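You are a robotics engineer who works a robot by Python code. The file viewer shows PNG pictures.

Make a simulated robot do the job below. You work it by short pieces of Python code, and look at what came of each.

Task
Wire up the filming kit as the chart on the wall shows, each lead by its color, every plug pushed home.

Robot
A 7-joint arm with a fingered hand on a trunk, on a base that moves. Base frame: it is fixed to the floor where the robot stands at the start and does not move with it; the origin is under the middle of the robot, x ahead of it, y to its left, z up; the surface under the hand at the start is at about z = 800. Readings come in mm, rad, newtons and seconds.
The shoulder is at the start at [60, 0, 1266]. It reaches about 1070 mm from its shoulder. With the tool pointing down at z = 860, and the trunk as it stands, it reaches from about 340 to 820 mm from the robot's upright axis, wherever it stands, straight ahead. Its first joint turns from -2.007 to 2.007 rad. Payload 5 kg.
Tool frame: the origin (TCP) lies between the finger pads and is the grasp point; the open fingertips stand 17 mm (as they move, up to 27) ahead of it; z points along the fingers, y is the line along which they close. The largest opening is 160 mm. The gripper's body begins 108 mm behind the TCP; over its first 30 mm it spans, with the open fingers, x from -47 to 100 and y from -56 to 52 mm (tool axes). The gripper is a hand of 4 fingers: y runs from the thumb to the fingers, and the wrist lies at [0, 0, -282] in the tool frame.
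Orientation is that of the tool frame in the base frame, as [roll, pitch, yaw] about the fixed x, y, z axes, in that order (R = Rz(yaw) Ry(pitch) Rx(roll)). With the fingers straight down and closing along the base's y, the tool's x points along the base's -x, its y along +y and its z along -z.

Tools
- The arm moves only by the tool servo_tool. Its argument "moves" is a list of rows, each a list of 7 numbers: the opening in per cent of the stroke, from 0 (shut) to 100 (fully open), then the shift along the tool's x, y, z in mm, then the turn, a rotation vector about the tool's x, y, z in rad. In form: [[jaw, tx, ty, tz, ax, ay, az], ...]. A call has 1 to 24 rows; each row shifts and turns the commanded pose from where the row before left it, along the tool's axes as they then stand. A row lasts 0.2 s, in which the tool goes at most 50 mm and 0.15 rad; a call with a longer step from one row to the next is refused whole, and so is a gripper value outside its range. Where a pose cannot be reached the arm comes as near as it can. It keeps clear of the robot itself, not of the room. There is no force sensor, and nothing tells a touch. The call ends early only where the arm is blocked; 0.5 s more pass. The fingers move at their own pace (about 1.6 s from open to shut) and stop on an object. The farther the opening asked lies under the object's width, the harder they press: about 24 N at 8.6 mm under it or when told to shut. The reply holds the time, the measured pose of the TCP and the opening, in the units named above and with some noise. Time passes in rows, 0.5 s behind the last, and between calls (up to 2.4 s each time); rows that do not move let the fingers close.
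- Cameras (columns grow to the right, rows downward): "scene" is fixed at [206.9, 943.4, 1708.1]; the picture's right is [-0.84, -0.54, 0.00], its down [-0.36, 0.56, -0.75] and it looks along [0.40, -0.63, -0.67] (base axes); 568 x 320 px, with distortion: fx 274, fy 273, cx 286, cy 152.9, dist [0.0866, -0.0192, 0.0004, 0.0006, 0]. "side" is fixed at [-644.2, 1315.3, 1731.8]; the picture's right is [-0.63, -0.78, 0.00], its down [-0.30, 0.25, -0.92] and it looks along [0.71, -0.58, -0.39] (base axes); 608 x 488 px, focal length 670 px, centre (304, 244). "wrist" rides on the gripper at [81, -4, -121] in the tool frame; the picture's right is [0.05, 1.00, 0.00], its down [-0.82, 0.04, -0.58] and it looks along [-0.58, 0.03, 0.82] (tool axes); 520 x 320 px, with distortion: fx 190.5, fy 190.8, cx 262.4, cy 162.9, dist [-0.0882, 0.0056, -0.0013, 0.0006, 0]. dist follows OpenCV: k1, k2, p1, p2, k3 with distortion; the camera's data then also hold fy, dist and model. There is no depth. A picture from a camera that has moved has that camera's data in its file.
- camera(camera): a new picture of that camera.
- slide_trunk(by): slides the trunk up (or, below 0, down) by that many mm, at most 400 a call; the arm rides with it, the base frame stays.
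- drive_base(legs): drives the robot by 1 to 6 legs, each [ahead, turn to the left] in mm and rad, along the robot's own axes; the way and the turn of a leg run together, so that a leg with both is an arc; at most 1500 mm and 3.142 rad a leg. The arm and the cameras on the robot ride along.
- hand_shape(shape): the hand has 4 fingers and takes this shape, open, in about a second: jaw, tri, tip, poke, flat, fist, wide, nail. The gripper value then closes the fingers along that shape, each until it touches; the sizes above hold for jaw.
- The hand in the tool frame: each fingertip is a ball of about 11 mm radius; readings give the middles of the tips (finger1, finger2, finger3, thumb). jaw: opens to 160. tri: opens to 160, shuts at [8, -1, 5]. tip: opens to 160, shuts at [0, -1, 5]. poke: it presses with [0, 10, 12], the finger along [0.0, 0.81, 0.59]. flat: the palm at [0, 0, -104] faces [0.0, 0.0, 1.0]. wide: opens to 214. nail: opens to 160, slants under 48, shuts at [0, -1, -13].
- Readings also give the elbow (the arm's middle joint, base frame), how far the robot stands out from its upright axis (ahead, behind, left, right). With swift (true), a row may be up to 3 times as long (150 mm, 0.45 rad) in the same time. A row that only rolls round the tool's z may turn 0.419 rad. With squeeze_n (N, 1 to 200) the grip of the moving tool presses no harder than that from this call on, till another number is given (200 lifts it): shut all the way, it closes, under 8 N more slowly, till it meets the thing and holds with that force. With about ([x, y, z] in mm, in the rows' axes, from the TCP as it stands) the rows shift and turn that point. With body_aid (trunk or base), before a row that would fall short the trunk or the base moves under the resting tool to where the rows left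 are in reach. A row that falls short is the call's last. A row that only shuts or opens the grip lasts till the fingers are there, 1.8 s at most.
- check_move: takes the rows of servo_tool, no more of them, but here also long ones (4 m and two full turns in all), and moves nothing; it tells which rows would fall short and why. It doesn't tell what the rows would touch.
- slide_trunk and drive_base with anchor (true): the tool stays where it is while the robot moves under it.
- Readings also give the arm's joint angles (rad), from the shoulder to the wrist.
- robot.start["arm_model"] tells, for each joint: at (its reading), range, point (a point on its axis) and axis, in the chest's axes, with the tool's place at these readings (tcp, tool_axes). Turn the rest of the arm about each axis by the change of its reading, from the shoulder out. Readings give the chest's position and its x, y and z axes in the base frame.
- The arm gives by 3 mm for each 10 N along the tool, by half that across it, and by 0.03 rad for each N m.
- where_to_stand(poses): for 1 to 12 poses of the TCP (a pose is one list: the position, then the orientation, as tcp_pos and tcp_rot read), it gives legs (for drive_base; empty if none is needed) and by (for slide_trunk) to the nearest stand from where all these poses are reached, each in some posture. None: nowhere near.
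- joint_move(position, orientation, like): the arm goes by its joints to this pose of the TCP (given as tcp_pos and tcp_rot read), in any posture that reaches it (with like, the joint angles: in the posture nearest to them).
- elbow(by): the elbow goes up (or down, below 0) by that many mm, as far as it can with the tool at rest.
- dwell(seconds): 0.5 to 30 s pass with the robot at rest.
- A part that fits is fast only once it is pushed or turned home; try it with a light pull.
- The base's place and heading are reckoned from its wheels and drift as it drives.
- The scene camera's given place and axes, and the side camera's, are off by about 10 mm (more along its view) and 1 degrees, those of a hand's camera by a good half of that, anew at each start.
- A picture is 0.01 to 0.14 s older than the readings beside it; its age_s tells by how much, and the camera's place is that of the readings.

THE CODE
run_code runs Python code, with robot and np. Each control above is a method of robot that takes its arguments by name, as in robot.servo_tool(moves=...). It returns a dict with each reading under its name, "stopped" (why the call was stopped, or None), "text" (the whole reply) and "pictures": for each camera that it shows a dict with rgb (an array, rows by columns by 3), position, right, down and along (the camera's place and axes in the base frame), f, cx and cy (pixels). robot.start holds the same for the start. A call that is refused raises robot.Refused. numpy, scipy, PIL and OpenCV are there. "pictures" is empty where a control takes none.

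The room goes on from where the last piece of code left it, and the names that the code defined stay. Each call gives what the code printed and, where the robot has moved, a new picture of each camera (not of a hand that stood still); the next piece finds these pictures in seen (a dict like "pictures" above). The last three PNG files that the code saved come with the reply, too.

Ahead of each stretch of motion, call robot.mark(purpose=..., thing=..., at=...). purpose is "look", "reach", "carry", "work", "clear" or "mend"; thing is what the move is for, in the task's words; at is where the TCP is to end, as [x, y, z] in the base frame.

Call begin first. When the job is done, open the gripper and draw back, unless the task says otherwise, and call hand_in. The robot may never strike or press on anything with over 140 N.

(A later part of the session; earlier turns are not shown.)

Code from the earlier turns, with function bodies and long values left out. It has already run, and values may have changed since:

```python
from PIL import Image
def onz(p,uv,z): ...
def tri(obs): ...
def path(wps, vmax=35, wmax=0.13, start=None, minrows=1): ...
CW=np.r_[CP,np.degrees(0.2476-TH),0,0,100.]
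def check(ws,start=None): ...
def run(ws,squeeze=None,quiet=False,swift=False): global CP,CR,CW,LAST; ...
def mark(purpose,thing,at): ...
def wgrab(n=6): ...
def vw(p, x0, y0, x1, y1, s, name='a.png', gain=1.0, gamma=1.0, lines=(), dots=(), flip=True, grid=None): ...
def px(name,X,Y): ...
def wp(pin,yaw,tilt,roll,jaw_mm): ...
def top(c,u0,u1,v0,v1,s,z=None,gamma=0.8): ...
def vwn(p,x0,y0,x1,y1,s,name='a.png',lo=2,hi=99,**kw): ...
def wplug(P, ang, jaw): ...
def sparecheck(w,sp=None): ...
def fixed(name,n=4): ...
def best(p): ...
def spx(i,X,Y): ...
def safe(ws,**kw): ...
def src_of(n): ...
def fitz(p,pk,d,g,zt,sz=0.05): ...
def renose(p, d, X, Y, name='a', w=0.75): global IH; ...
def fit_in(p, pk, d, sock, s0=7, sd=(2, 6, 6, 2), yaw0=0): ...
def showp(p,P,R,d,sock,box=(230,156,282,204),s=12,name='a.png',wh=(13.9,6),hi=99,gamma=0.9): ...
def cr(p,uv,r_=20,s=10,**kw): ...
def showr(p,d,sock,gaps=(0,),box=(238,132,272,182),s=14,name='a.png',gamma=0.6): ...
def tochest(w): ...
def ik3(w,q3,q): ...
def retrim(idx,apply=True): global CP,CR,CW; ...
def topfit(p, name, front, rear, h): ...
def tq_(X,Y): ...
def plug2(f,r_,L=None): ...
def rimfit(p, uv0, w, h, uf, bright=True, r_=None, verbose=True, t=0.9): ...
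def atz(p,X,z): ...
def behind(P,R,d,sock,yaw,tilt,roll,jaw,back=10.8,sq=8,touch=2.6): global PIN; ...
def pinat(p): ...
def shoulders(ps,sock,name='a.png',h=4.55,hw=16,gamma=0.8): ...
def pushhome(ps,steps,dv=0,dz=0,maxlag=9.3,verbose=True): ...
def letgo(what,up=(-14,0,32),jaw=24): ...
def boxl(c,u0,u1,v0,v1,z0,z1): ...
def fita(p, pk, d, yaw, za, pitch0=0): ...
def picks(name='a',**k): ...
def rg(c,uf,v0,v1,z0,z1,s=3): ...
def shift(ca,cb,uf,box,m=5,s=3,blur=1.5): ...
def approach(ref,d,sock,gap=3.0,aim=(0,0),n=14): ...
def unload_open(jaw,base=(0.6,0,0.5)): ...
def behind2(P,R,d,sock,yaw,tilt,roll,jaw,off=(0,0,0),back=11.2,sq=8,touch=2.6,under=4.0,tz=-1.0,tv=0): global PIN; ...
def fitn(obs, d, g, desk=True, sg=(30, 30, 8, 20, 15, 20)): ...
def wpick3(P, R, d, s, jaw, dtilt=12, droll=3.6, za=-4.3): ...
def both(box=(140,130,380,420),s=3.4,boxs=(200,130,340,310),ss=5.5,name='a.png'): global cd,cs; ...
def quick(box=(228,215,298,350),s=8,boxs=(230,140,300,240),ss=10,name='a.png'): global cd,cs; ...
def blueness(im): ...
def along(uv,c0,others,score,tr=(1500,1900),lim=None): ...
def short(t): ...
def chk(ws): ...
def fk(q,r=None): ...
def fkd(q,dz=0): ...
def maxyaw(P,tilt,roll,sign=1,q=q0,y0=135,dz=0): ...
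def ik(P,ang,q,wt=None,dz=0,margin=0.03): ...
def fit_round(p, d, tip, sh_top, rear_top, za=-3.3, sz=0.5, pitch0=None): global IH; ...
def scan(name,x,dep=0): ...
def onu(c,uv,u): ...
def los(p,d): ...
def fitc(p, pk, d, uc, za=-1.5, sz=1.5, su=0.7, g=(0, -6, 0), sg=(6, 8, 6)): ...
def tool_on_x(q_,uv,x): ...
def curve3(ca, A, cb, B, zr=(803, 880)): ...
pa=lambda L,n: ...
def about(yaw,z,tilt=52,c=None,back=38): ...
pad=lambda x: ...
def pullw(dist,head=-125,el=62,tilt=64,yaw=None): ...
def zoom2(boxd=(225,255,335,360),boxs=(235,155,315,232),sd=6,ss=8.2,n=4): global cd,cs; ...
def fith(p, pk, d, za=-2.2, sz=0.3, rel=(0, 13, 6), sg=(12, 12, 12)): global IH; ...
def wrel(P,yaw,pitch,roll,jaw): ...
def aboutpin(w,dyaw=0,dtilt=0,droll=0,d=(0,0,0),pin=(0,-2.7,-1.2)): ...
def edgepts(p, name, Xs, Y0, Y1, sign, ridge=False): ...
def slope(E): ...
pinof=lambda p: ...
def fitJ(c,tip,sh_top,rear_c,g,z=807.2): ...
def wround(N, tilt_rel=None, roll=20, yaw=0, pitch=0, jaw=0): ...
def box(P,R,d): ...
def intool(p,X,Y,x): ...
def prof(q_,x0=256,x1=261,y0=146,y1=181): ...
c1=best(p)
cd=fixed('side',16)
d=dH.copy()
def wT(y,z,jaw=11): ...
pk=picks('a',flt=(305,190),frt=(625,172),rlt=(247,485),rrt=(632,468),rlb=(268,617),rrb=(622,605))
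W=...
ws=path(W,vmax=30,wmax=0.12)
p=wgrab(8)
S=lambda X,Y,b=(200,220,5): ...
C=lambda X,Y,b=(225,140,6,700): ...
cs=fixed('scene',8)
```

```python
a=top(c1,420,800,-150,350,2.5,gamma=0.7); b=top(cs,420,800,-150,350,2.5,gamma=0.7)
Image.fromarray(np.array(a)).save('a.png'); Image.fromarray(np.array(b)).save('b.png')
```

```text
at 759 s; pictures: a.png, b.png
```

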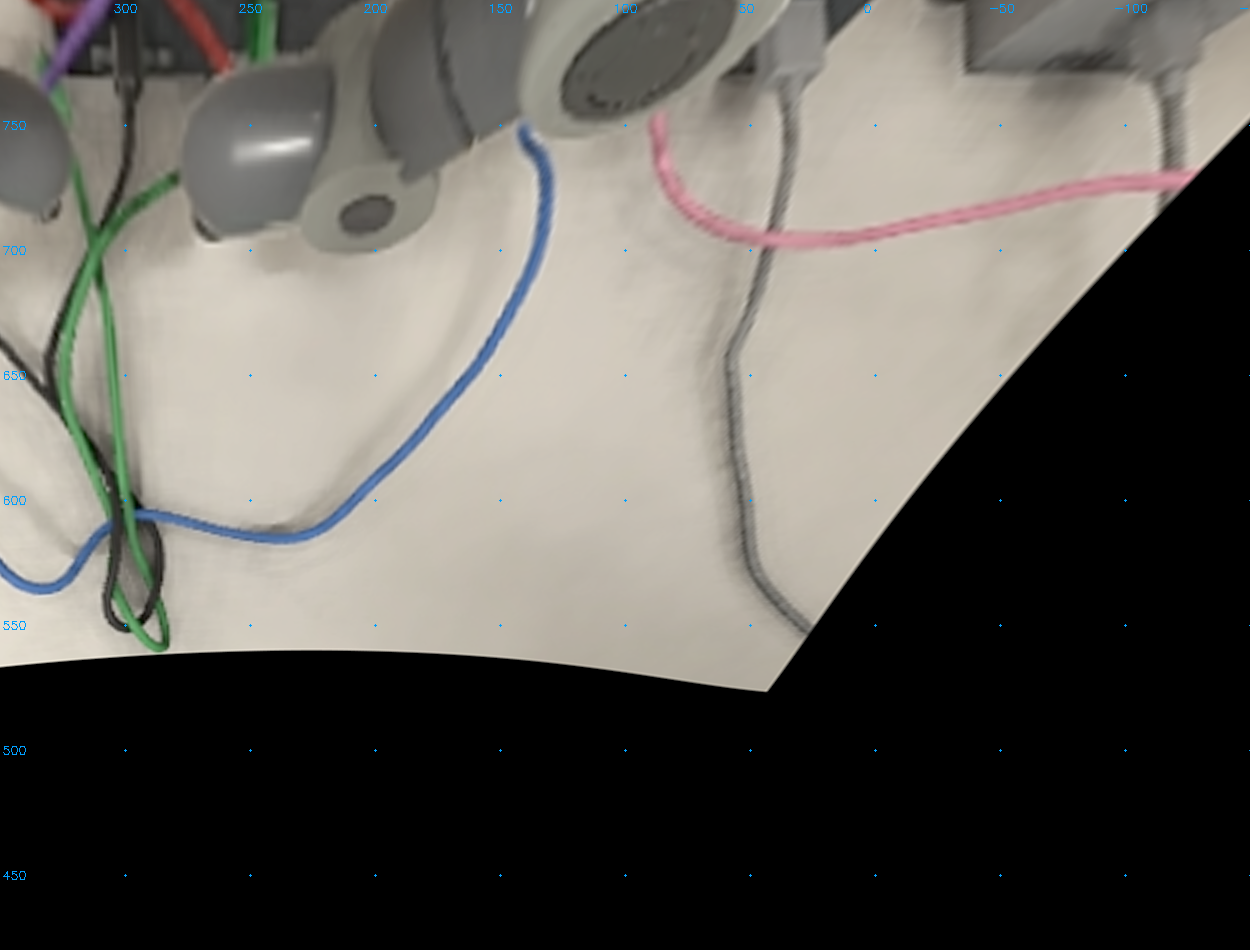

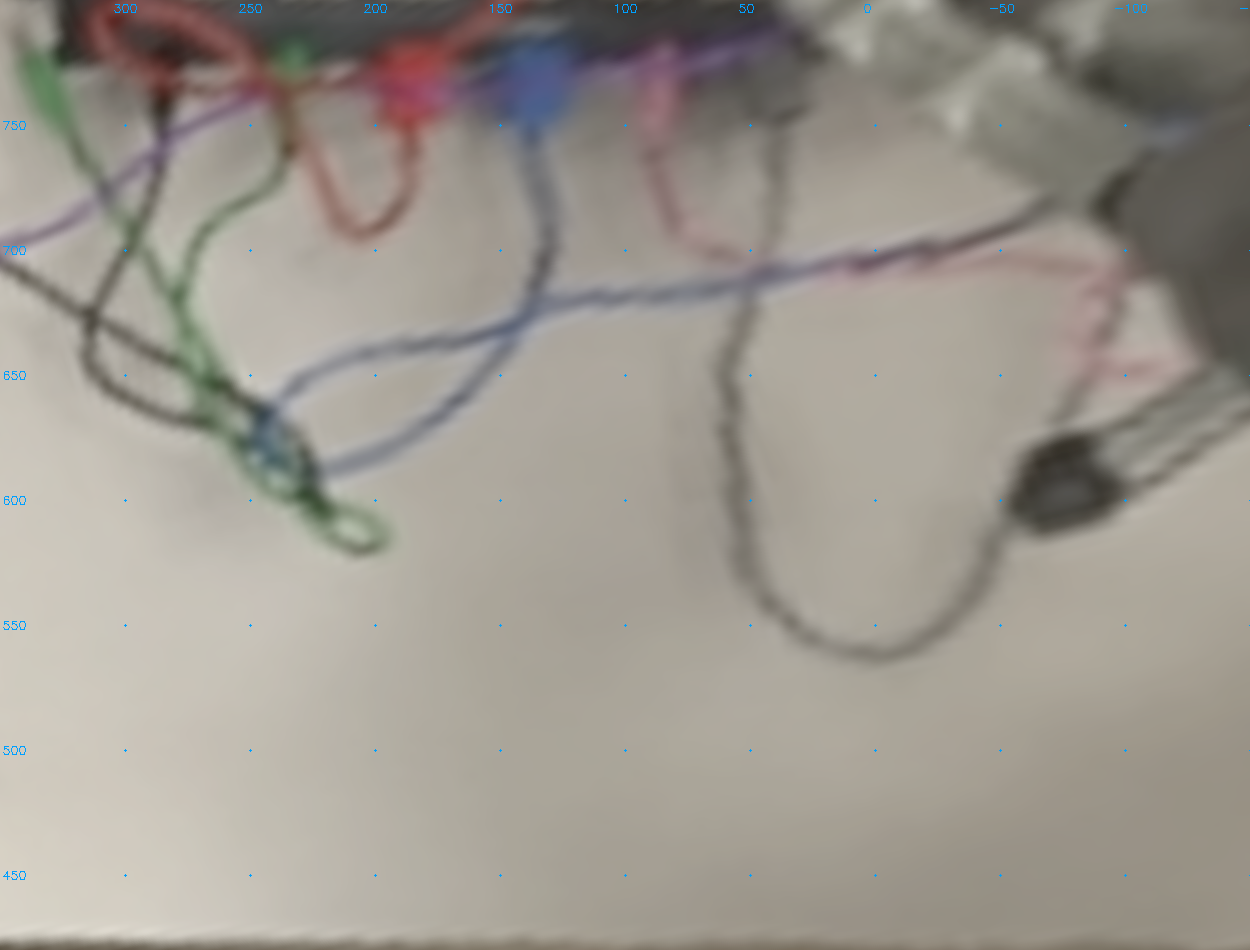

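```python
wd=wplug([512,112,807.6],[-115,0,0],0); print(wd.round(1),sparecheck(wd))
W=[[635,205,1020,-45,32,5,0],[595,262,1015,-60,27,5,0],[555,235,965,-85,22,5,0],[530,170,885,-105,18,6,0],wd+[0,4,22,2,0,0,0],wd]
ws=path(W,vmax=28,wmax=0.12); print(short(check(ws)),len(ws))
mark('carry','blue plug',wd); r=safe(ws)
p=wgrab(8); c2=best(p)
_=vw(p,100,0,440,220,4,'a.png',gamma=0.8); quick((200,250,370,390),5,(225,160,330,270),6,'b.png')
```

```text
[ 523.4  132.1  806.2 -113.9   15.7    7.2    0. ] [array([597.3,  66.5, 822.3]), array([632. , 116.1, 811.4])]
ok 19
t 763.4 cmd [ 523.4  132.1  806.2 -113.9   15.7    7.2    0. ] err [-0.2  0.9  1.4] [-0.02  0.11  0.2 ] w 13.5 q [ 1.06  1.59  1.06  2.21 -2.55  1.77  1.15] tips [0.5, 16.6, -11.8] [-0.1, -19.7, -13.8]
at 763 s; pictures: scene, wrist, side, a.png, b.png
```

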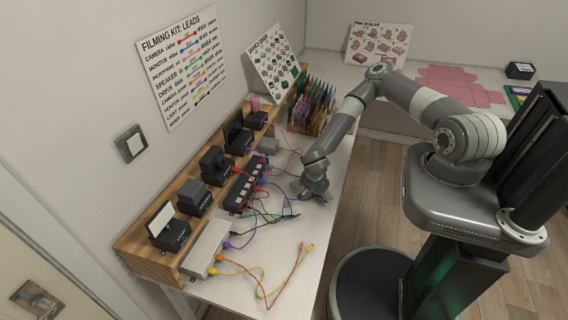

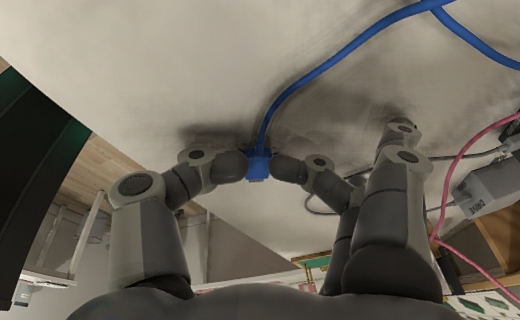

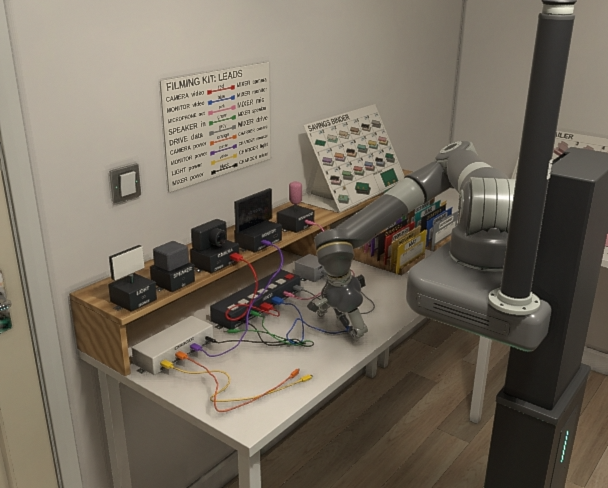

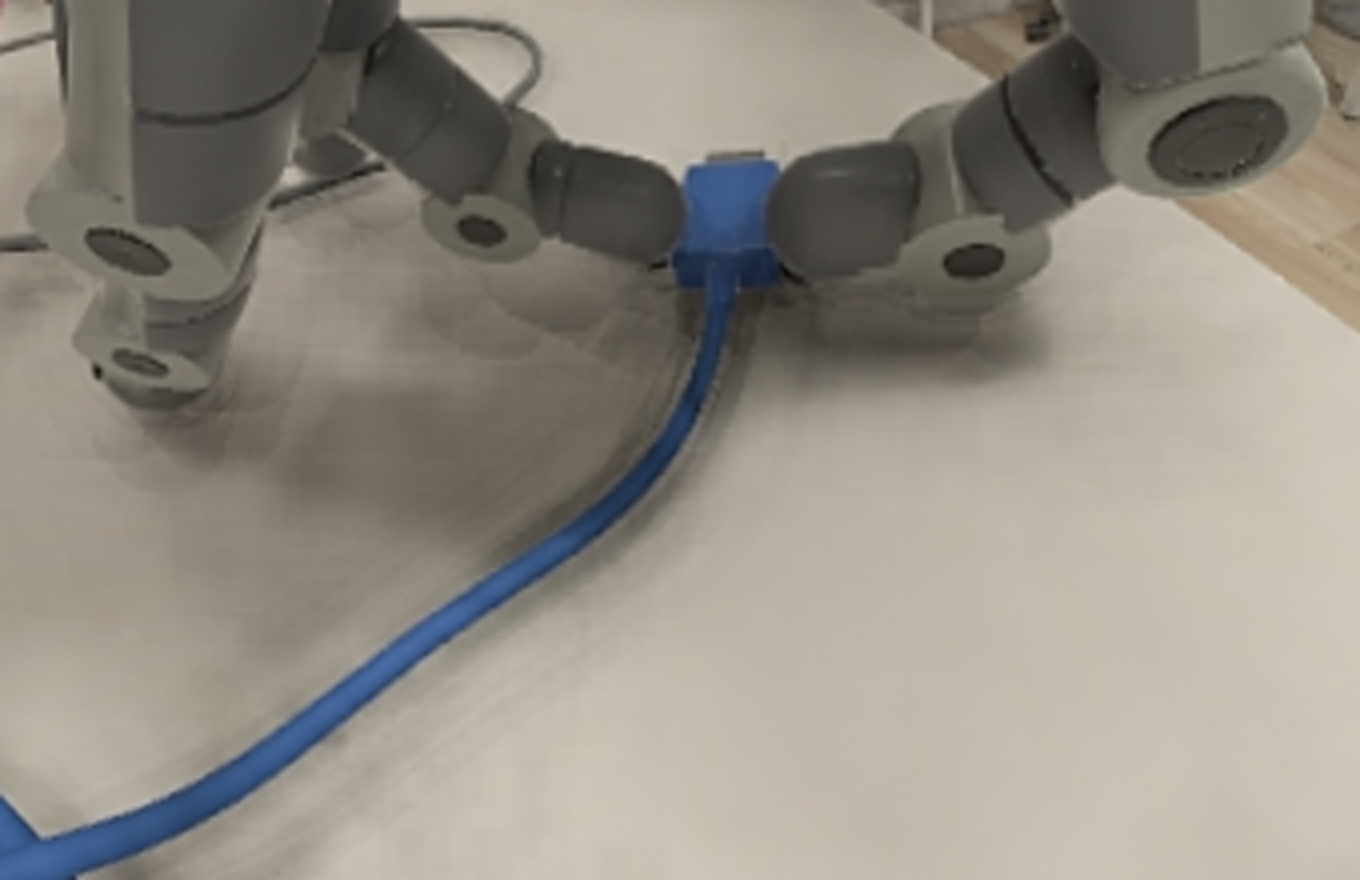

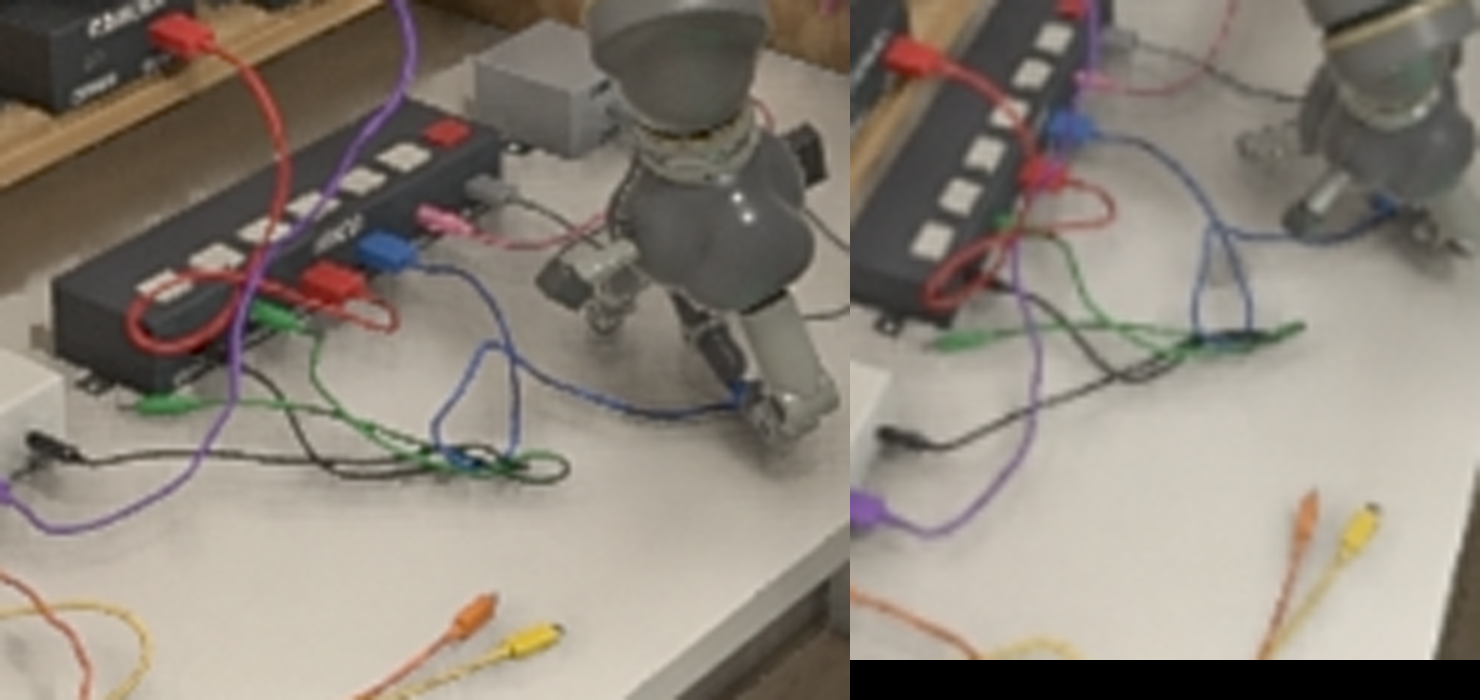

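```python
w1=CW.copy(); w1[6]=24/1.6; w2=w1+[3,3,35,3,0,0,0]
w3=np.array([580,205,900,-55,10,6,20/1.6]); w4=np.array([645,283,885,14,6,6,14/1.6])
ws=path([w2,w3,w4],start=w1,wmax=0.14); print(short(check([w1]+ws)),len(ws))
mark('clear','blue plug',w2); run([w1],squeeze=200,quiet=True); mark('reach','green lead',w4); r=safe(ws)
p=wgrab(16); c1=best(p); ref=p
_=vw(p,0,0,520,320,3,'a.png'); _=vw(p,205,0,315,190,7,'c.png',gamma=0.7)
quick((200,250,370,390),5,(225,160,330,270),6,'b.png')
```

```text
ok 18
t 769.0 cmd [645.  283.  885.   14.    6.    6.    8.8] err [ 2.  -0.9  0.6] [-0.05  0.05 -0.05] w 14.2 q [ 0.86  1.37  1.18  1.99 -1.87  1.17 -1.01] tips [-0.2, 17.1, -11.8] [0.2, -19.3, -14.1]
at 769 s; pictures: scene, wrist, side, a.png, c.png, b.png
```

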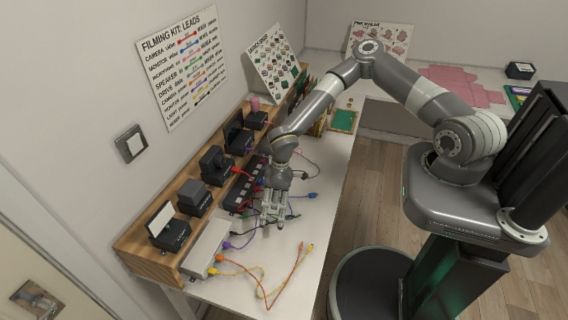

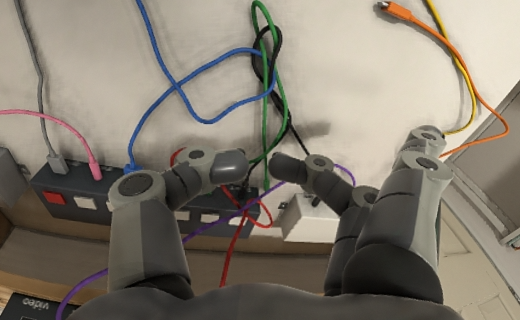

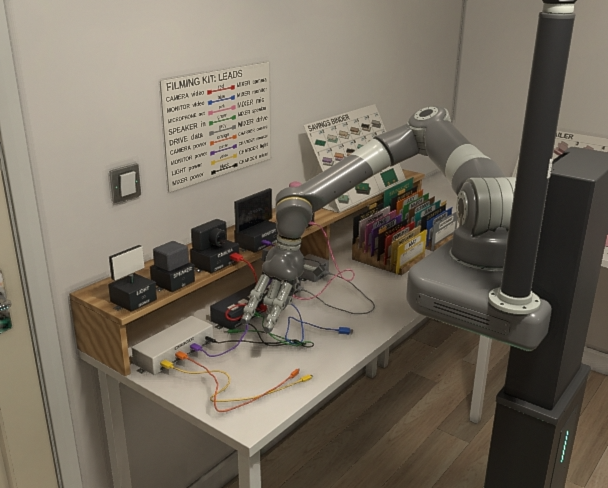

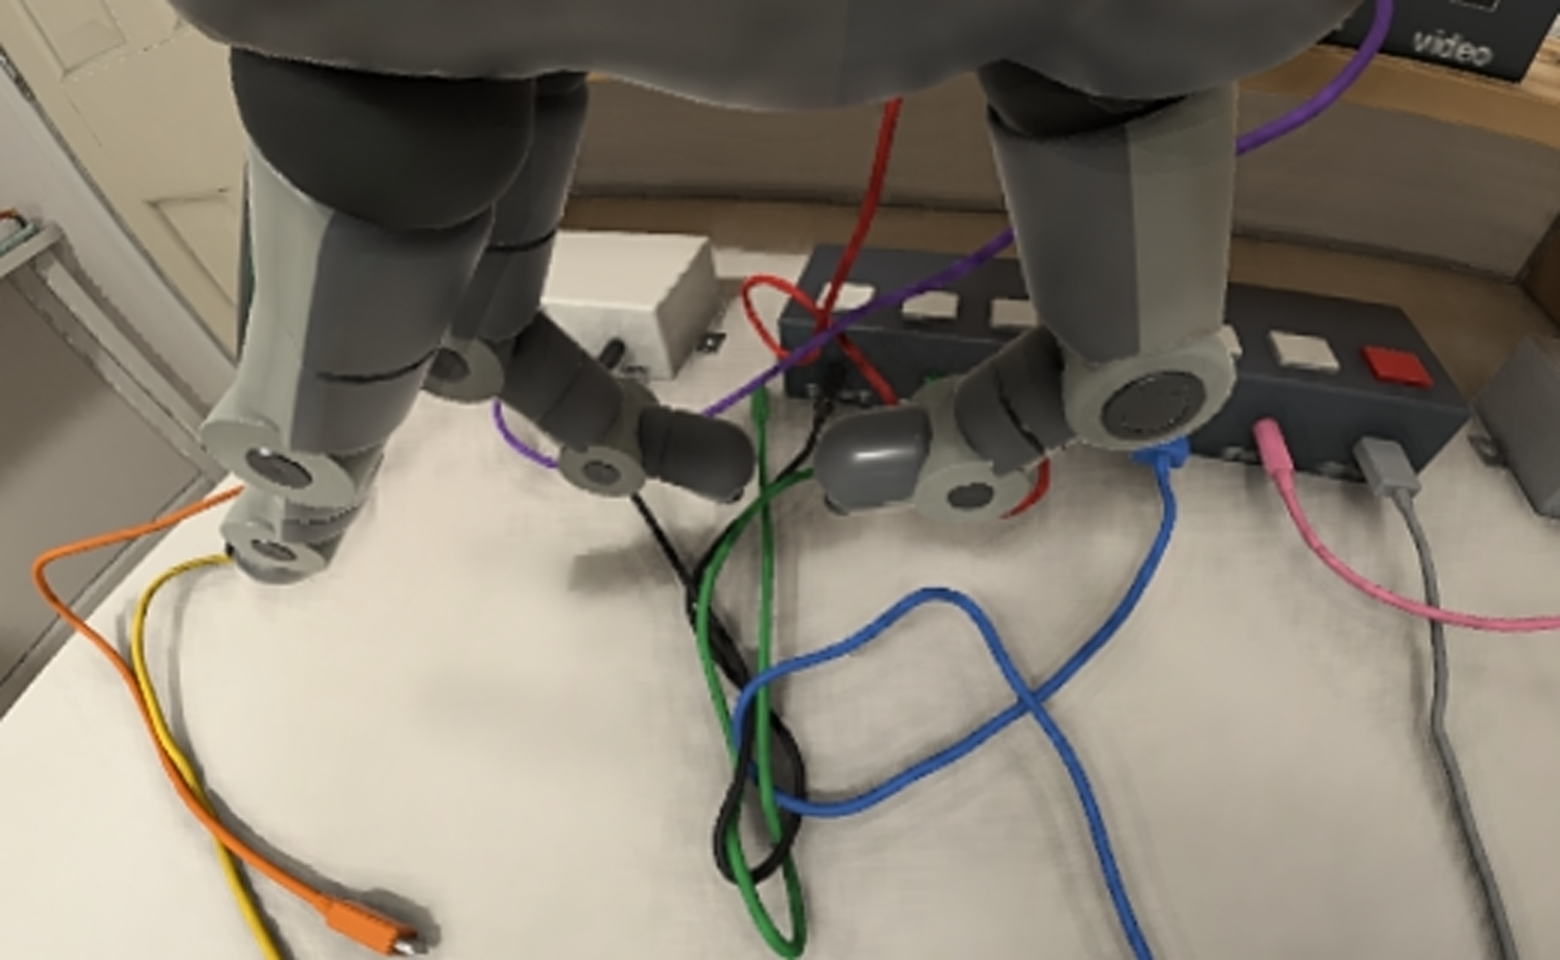

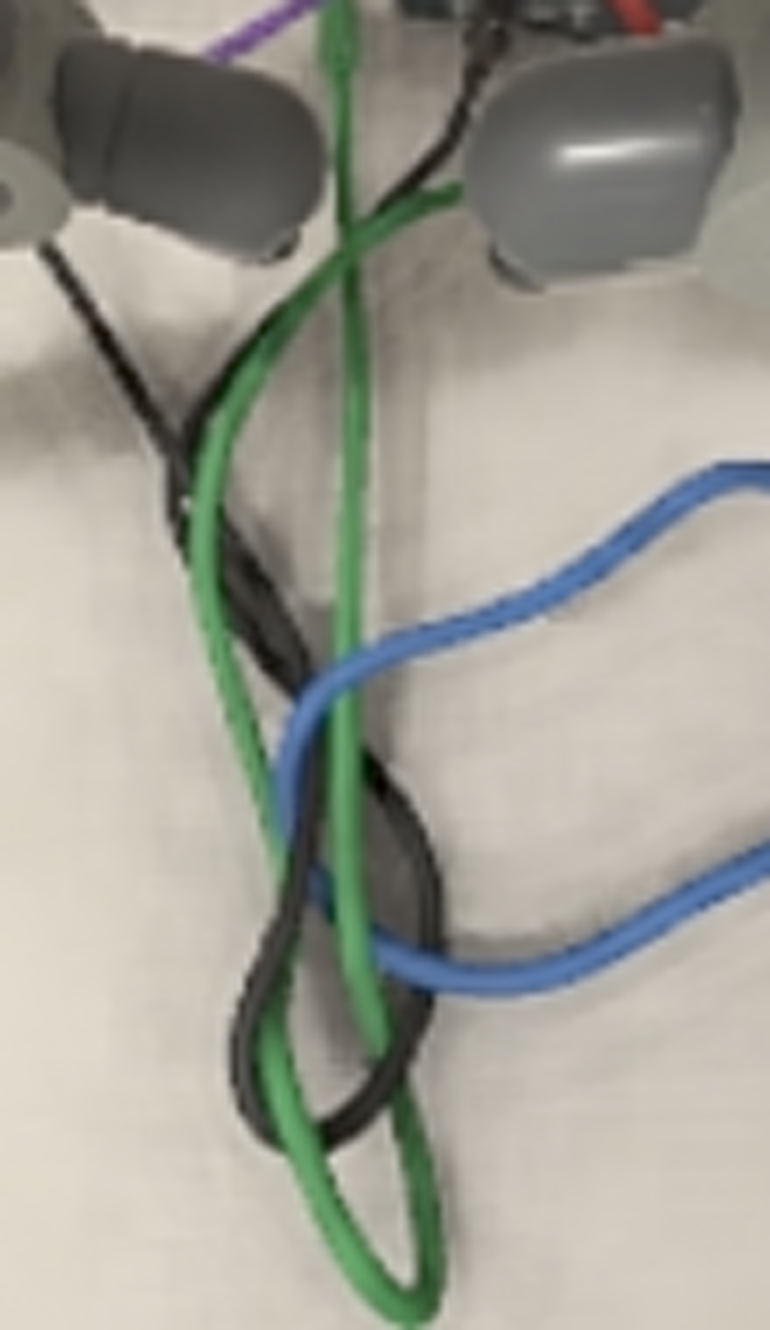

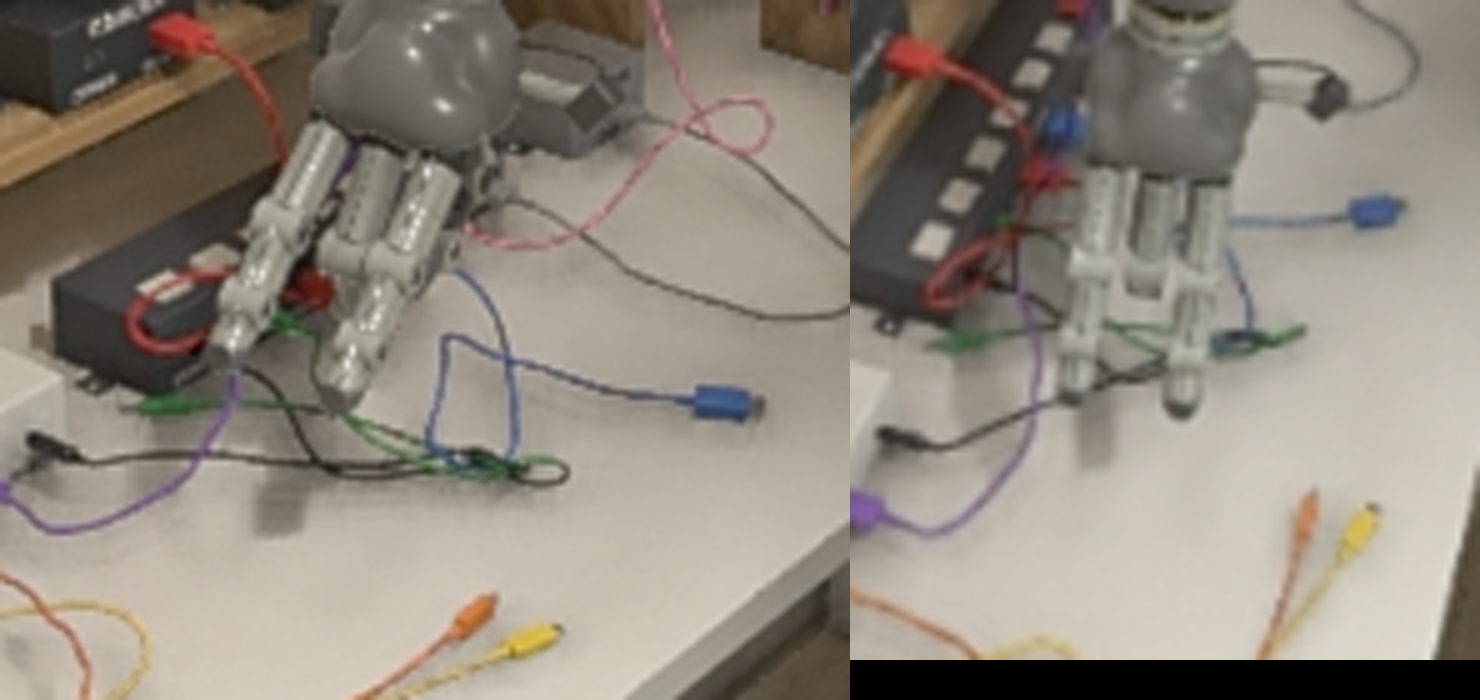

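```python
cd=fixed('side',12); _=vwn(cd,255,305,320,355,18,'b.png',flip=False,gamma=0.8)
cs=fixed('scene',12); _=vwn(cs,250,190,305,230,20,'a.png',flip=False,gamma=0.8)
for q in [(343,130),(350,240),(357,380),(352,520),(346,640),(345,800),(360,980)]: print('Gf',[np.array(onz(c1,px('c',*q),z)).ravel().round(0) for z in (808,820)])
for q in [(290,310),(220,420),(203,550),(235,700)]: print('Gm',[np.array(onz(c1,px('c',*q),z)).ravel().round(0) for z in (808,820)])
for q in [(290,760),(345,672),(520,605),(640,530),(740,470)]: print('blue',[np.array(onz(c1,px('c',*q),z)).ravel().round(0) for z in (820,840,860)])
print(tri([(c1,px('c',745,470)),(cd,S(455,337,(200,250,5)))]))
```

```text
Gf [array([730., 324., 808.]), array([720., 319., 820.])]
Gf [array([703., 313., 808.]), array([694., 309., 820.])]
Gf [array([673., 302., 808.]), array([665., 299., 820.])]
Gf [array([647., 295., 808.]), array([641., 292., 820.])]
Gf [array([627., 289., 808.]), array([622., 287., 820.])]
Gf [array([604., 282., 808.]), array([601., 280., 820.])]
Gf [array([582., 273., 808.]), array([581., 271., 820.])]
Gm [array([684., 319., 808.]), array([676., 314., 820.])]
Gm [array([659., 323., 808.]), array([653., 318., 820.])]
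Gm [array([635., 317., 808.]), array([630., 312., 820.])]
Gm [array([614., 303., 808.]), array([610., 299., 820.])]
blue [array([604., 289., 820.]), array([599., 284., 840.]), array([593., 279., 860.])]
blue [array([618., 285., 820.]), array([611., 281., 840.]), array([604., 276., 860.])]
blue [array([634., 264., 820.]), array([625., 262., 840.]), array([617., 260., 860.])]
blue [array([650., 249., 820.]), array([640., 249., 840.]), array([629., 248., 860.])]
blue [array([664., 236., 820.]), array([652., 237., 840.]), array([640., 238., 860.])]
(array([643.965, 236.59 , 850.637]), [array([-0.2, -1.7]), array([-0.5, -0.3])])
at 769 s; pictures: b.png, a.png
```

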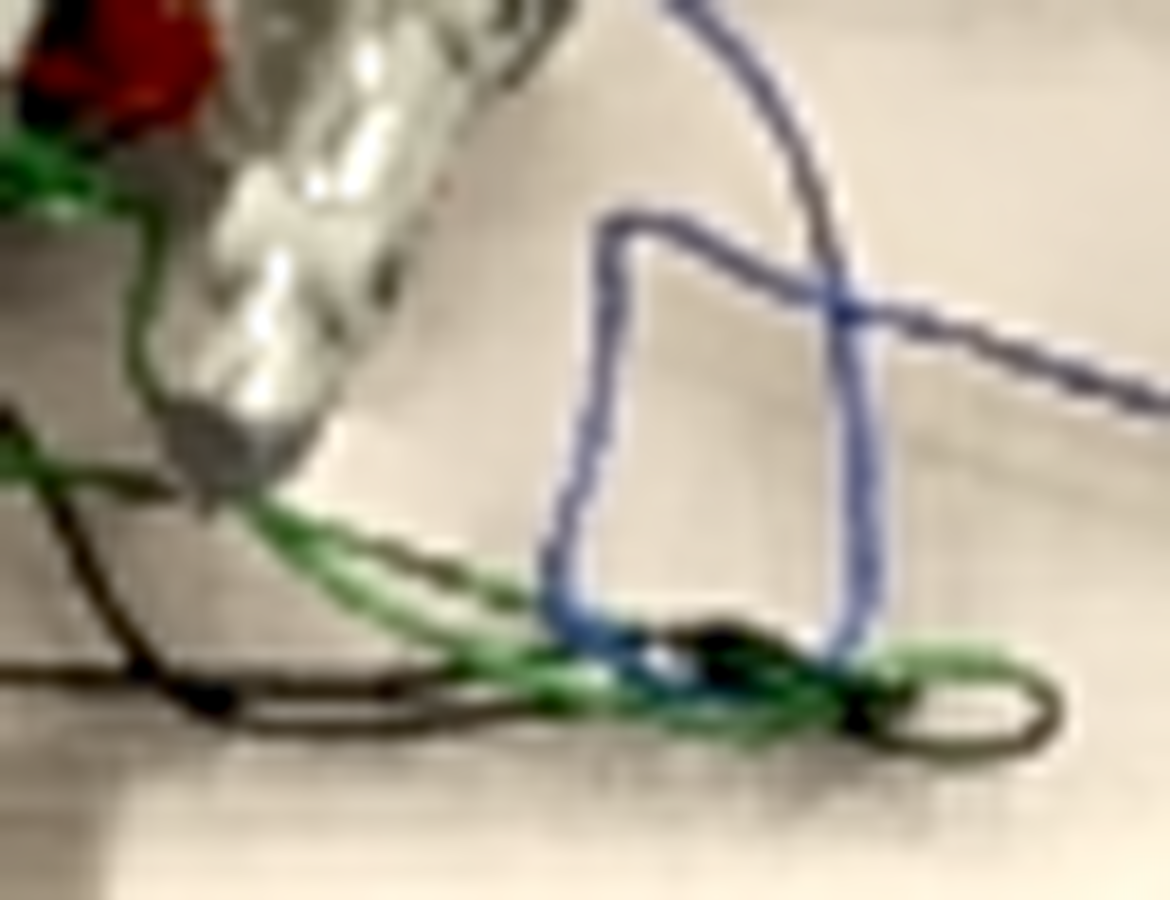

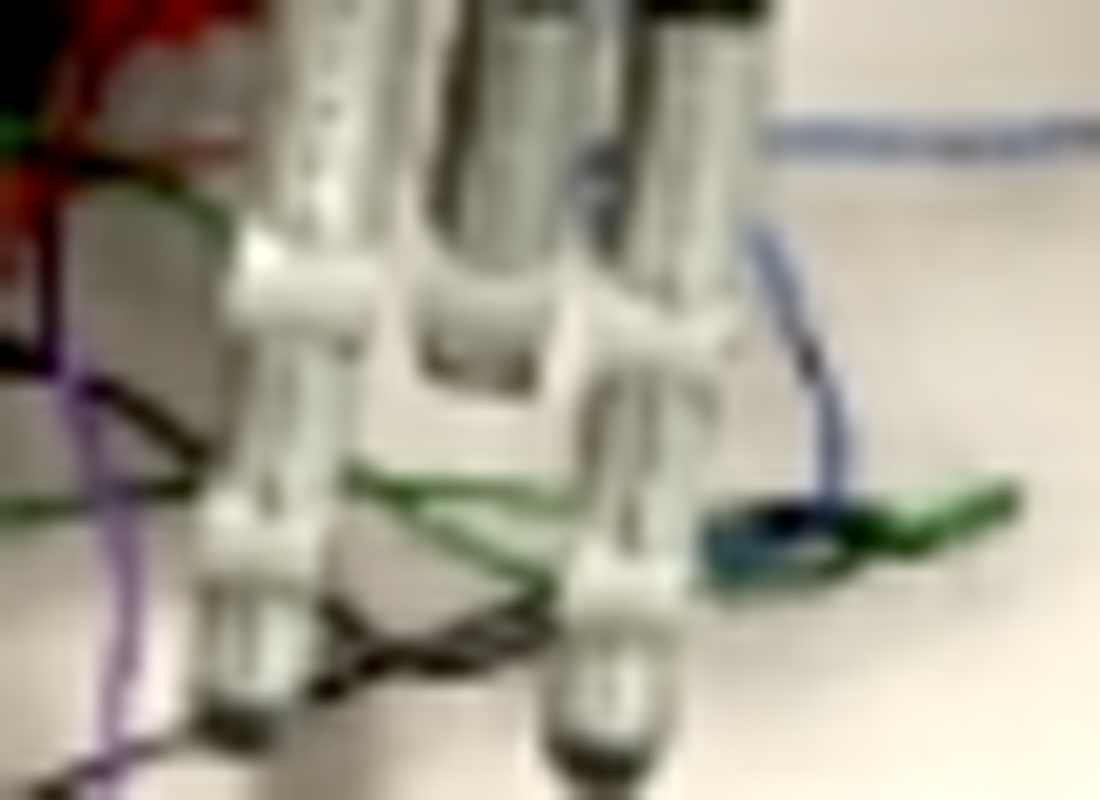

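```python
Bf=[px('b',*q) for q in [(0,465),(150,485),(300,525),(420,565),(520,598),(640,640)]]
Bm=[px('b',*q) for q in [(135,350),(180,440),(290,540),(350,595),(450,650),(560,700),(700,725)]]
print(curve3(c1,[px('c',*q) for q in [(343,130),(350,240),(355,320),(357,380),(355,450),(352,520),(346,640)]],cd,Bf).round(1))
print(curve3(c1,[px('c',*q) for q in [(420,205),(350,245),(290,310),(220,420),(203,550),(235,700)]],cd,Bm).round(1))
```

```text
[[709.6 314.3 831.    4.6]
 [691.7 308.  822.5   0. ]
 [675.4 301.9 822.2   0. ]
 [664.5 298.2 821.5   0. ]
 [652.4 294.8 820.5   0. ]
 [641.3 291.8 819.2   0.1]
 [623.4 287.2 817.5   0. ]]
[[691.1 294.1 836.2   0. ]
 [679.5 302.6 837.2   0. ]
 [666.5 308.7 834.8   0.1]
 [646.2 313.4 831.8   0. ]
 [628.7 310.8 823.8   0. ]
 [611.6 300.7 814.5   0.1]]
at 769 s; pictures: none, as the robot has not moved
```

```python
PIN=np.array([0,-1.5,-6.5]); off=p['TP']-p['CP']
w0=wp(np.array([650,293,820.3])-off,15,4,6,7); wa=wp(np.array([649,291.5,848])-off,15,5,6,7)
ws=path([wa,w0],vmax=20); print(short(check(ws)),len(ws),sparecheck(w0))
mark('reach','green lead',w0); r=safe(ws)
p=wgrab(8); c2=best(p)
_=vw(p,170,20,350,220,6,'a.png',gamma=0.7)
```

```text
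ok 5 [array([644.7, 421.8, 843.6]), array([589. , 402.1, 834.9])]
t 770.5 cmd [648.9 295.6 813.7  15.    4.    6.    4.4] err [ 0.5 -1.1  1. ] [-0.08 -0.23  0.11] w 7.1 q [ 0.77  1.49  1.08  1.88 -1.94  1.12 -1.01] tips [0.3, 13.6, -11.9] [-0.1, -16.1, -13.7]
at 771 s; pictures: scene, wrist, side, a.png
```

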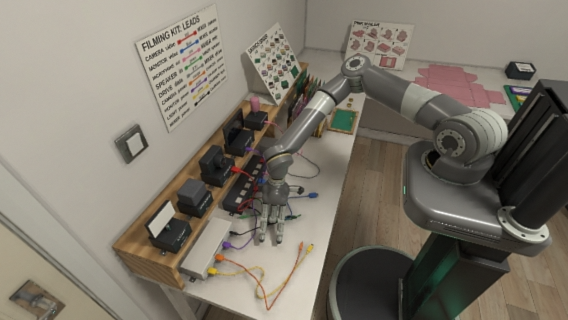

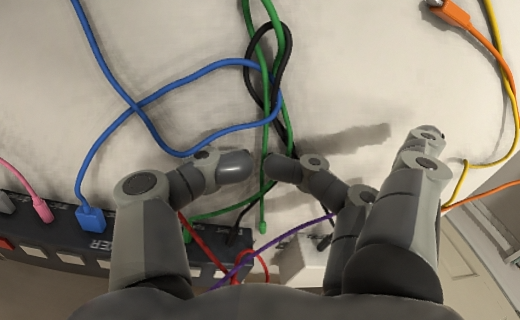

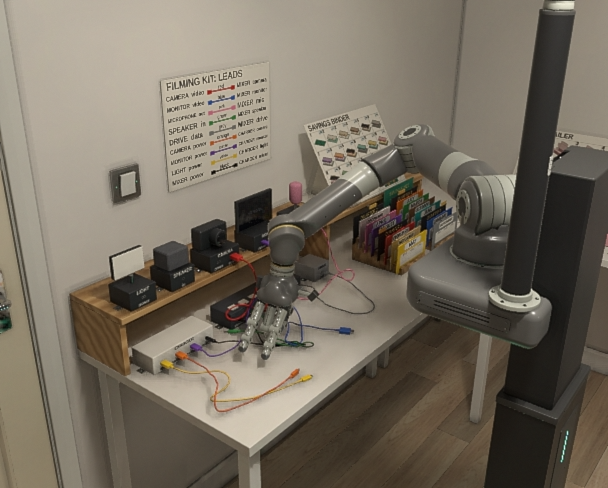

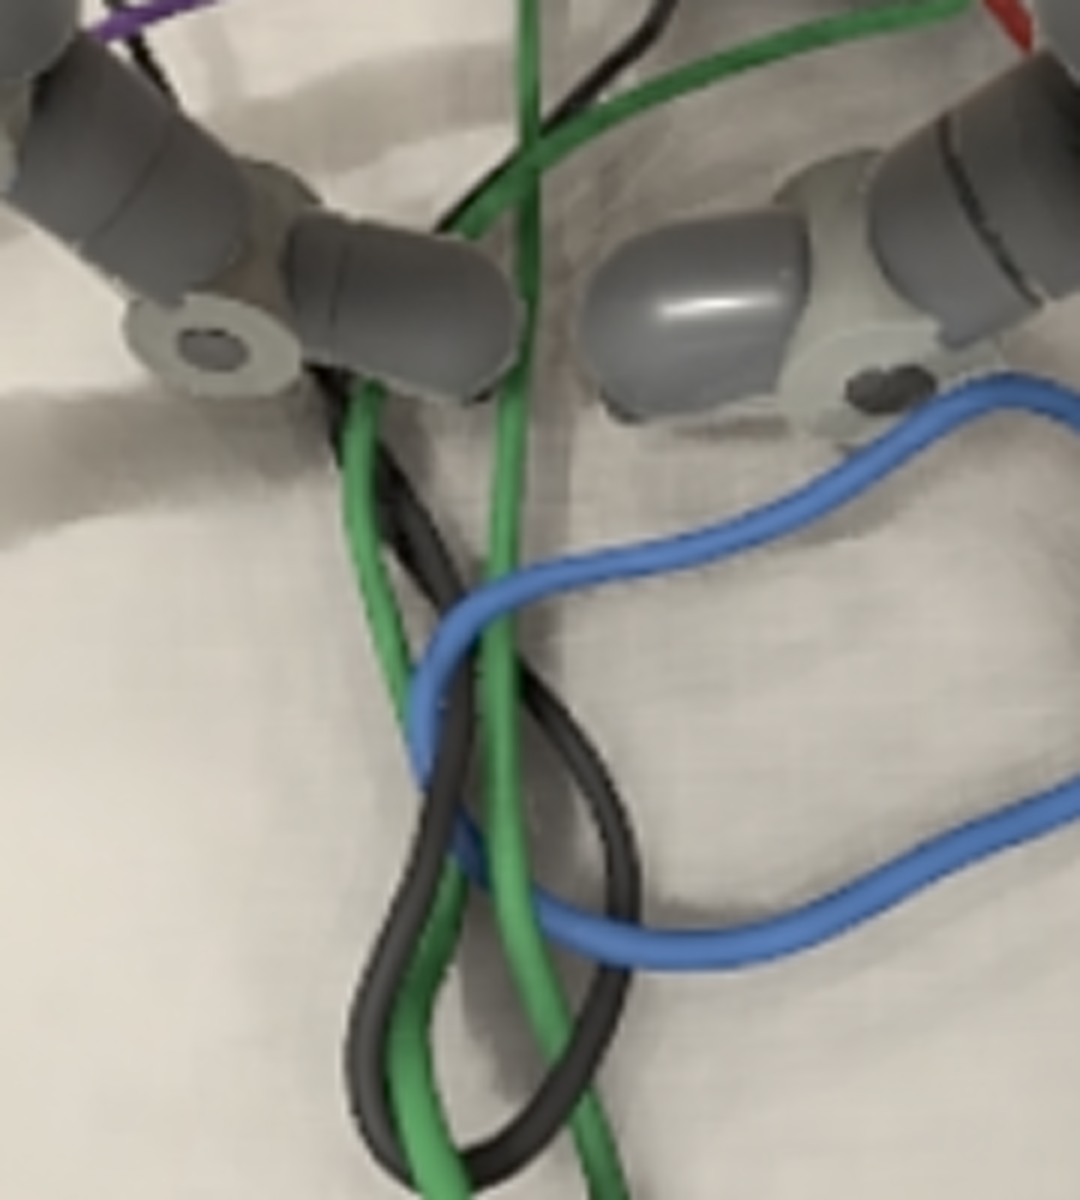

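```python
w0=CW+[-0.5,1.6,-6.5,0,0,0,0]; w1=w0.copy(); w1[6]=0
run([(CW+w0)/2,w0,w1],squeeze=10,quiet=True)
W=[wp([645,295,832],16,4,7,0),wp([618,305,868],20,4,7,0),wp([592,335,903],28,4,7,0)]
ws=path(W,vmax=18); print(short(check(ws)),len(ws))
mark('carry','green lead',[597,310,835]); r=safe(ws)
p=wgrab(8); c2=best(p)
_=vw(p,150,0,370,220,5,'a.png',gamma=0.7); quick((200,250,370,390),5,(225,160,330,270),6,'b.png')
```

```text
ok 8
t 774.5 cmd [591.3 337.2 896.7  28.    4.    7.    0. ] err [1.  0.5 1. ] [-0.21  0.17  0.07] w 0.0 q [ 0.78  1.35  1.2   2.08 -1.83  1.19 -1.14] tips [-0.5, 8.1, -10.5] [-0.1, -10.0, -11.9]
at 775 s; pictures: scene, wrist, side, a.png, b.png
```

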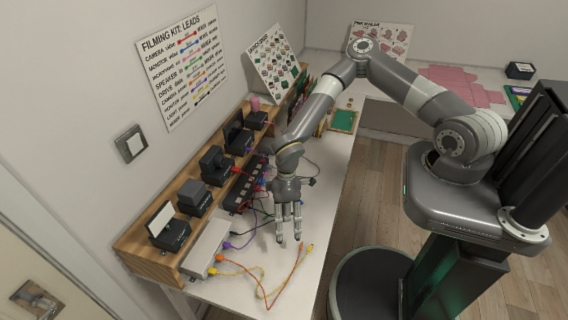

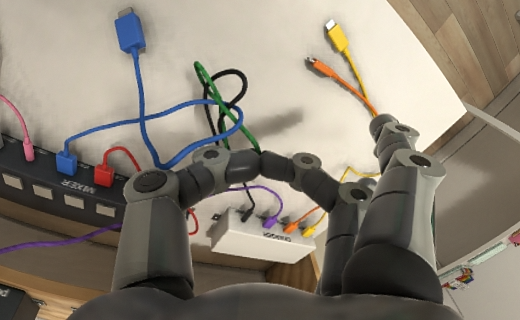

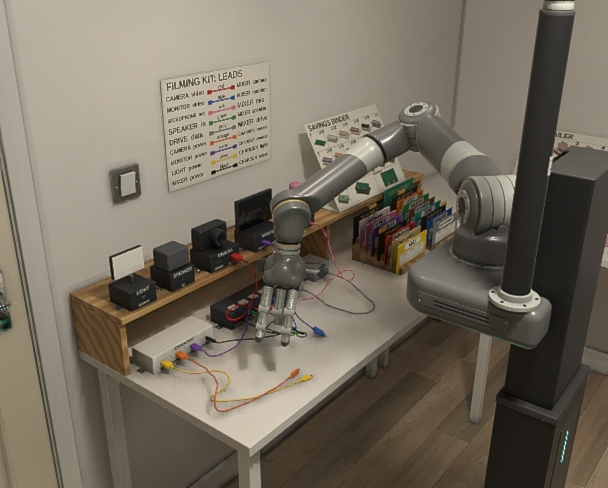

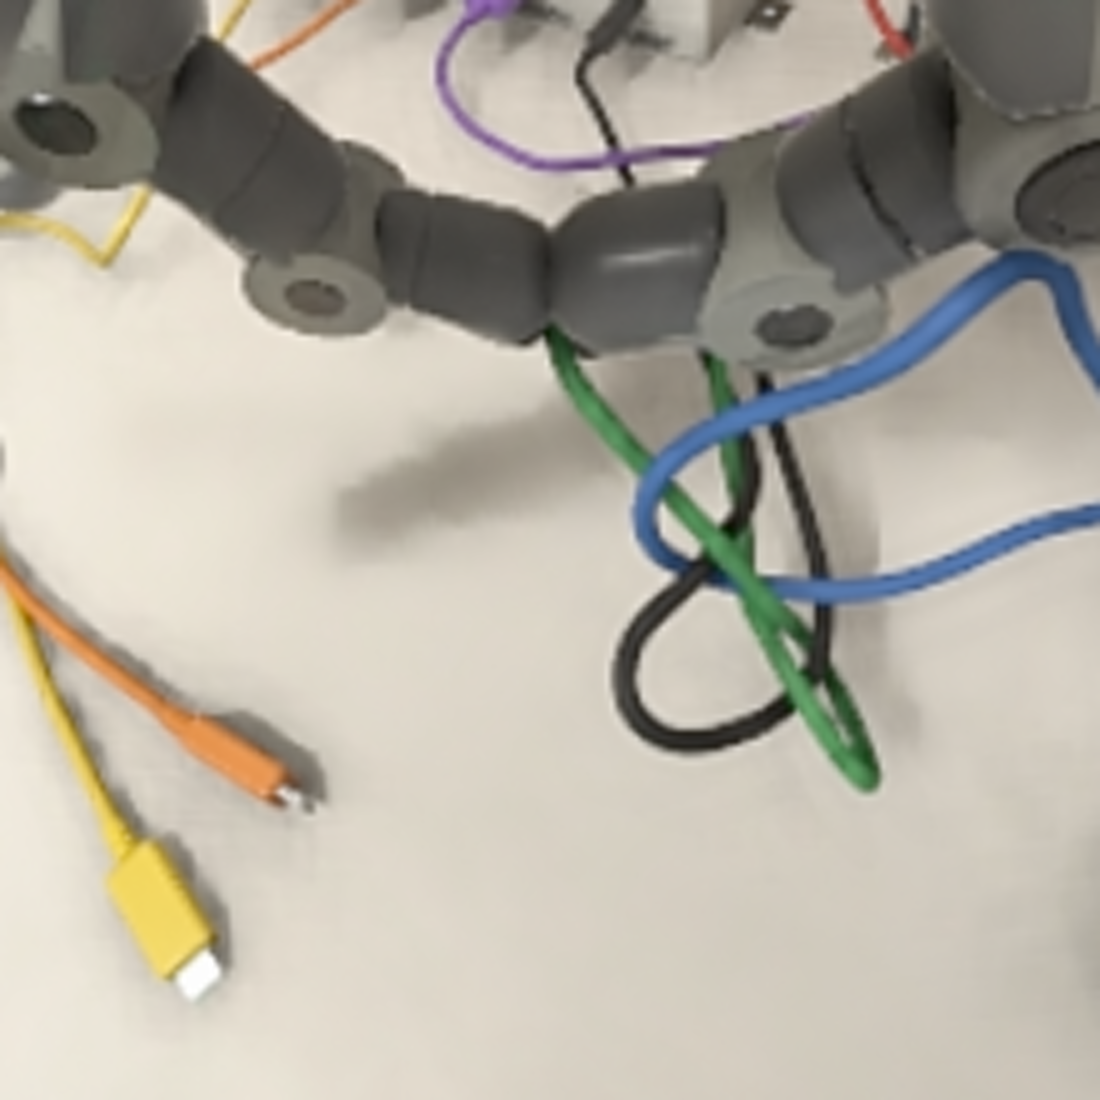

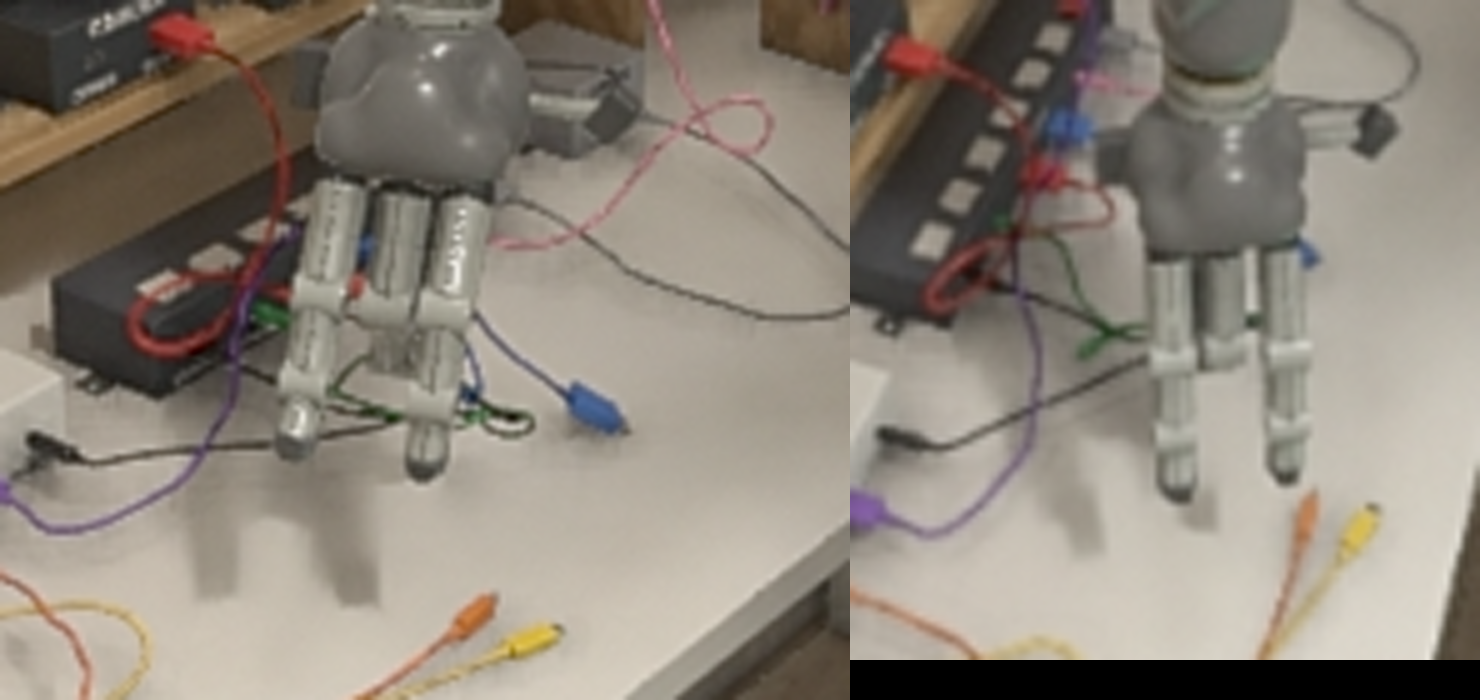

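```python
cd=fixed('side',16); _=vwn(cd,238,300,312,350,16,'a.png',flip=False,gamma=0.7)
cs=fixed('scene',16); _=vwn(cs,240,192,290,232,22,'b.png',flip=False,gamma=0.7)
_=vw(p,120,120,300,260,7,'c.png',gamma=0.7)
```

```text
at 775 s; pictures: a.png, b.png, c.png
```

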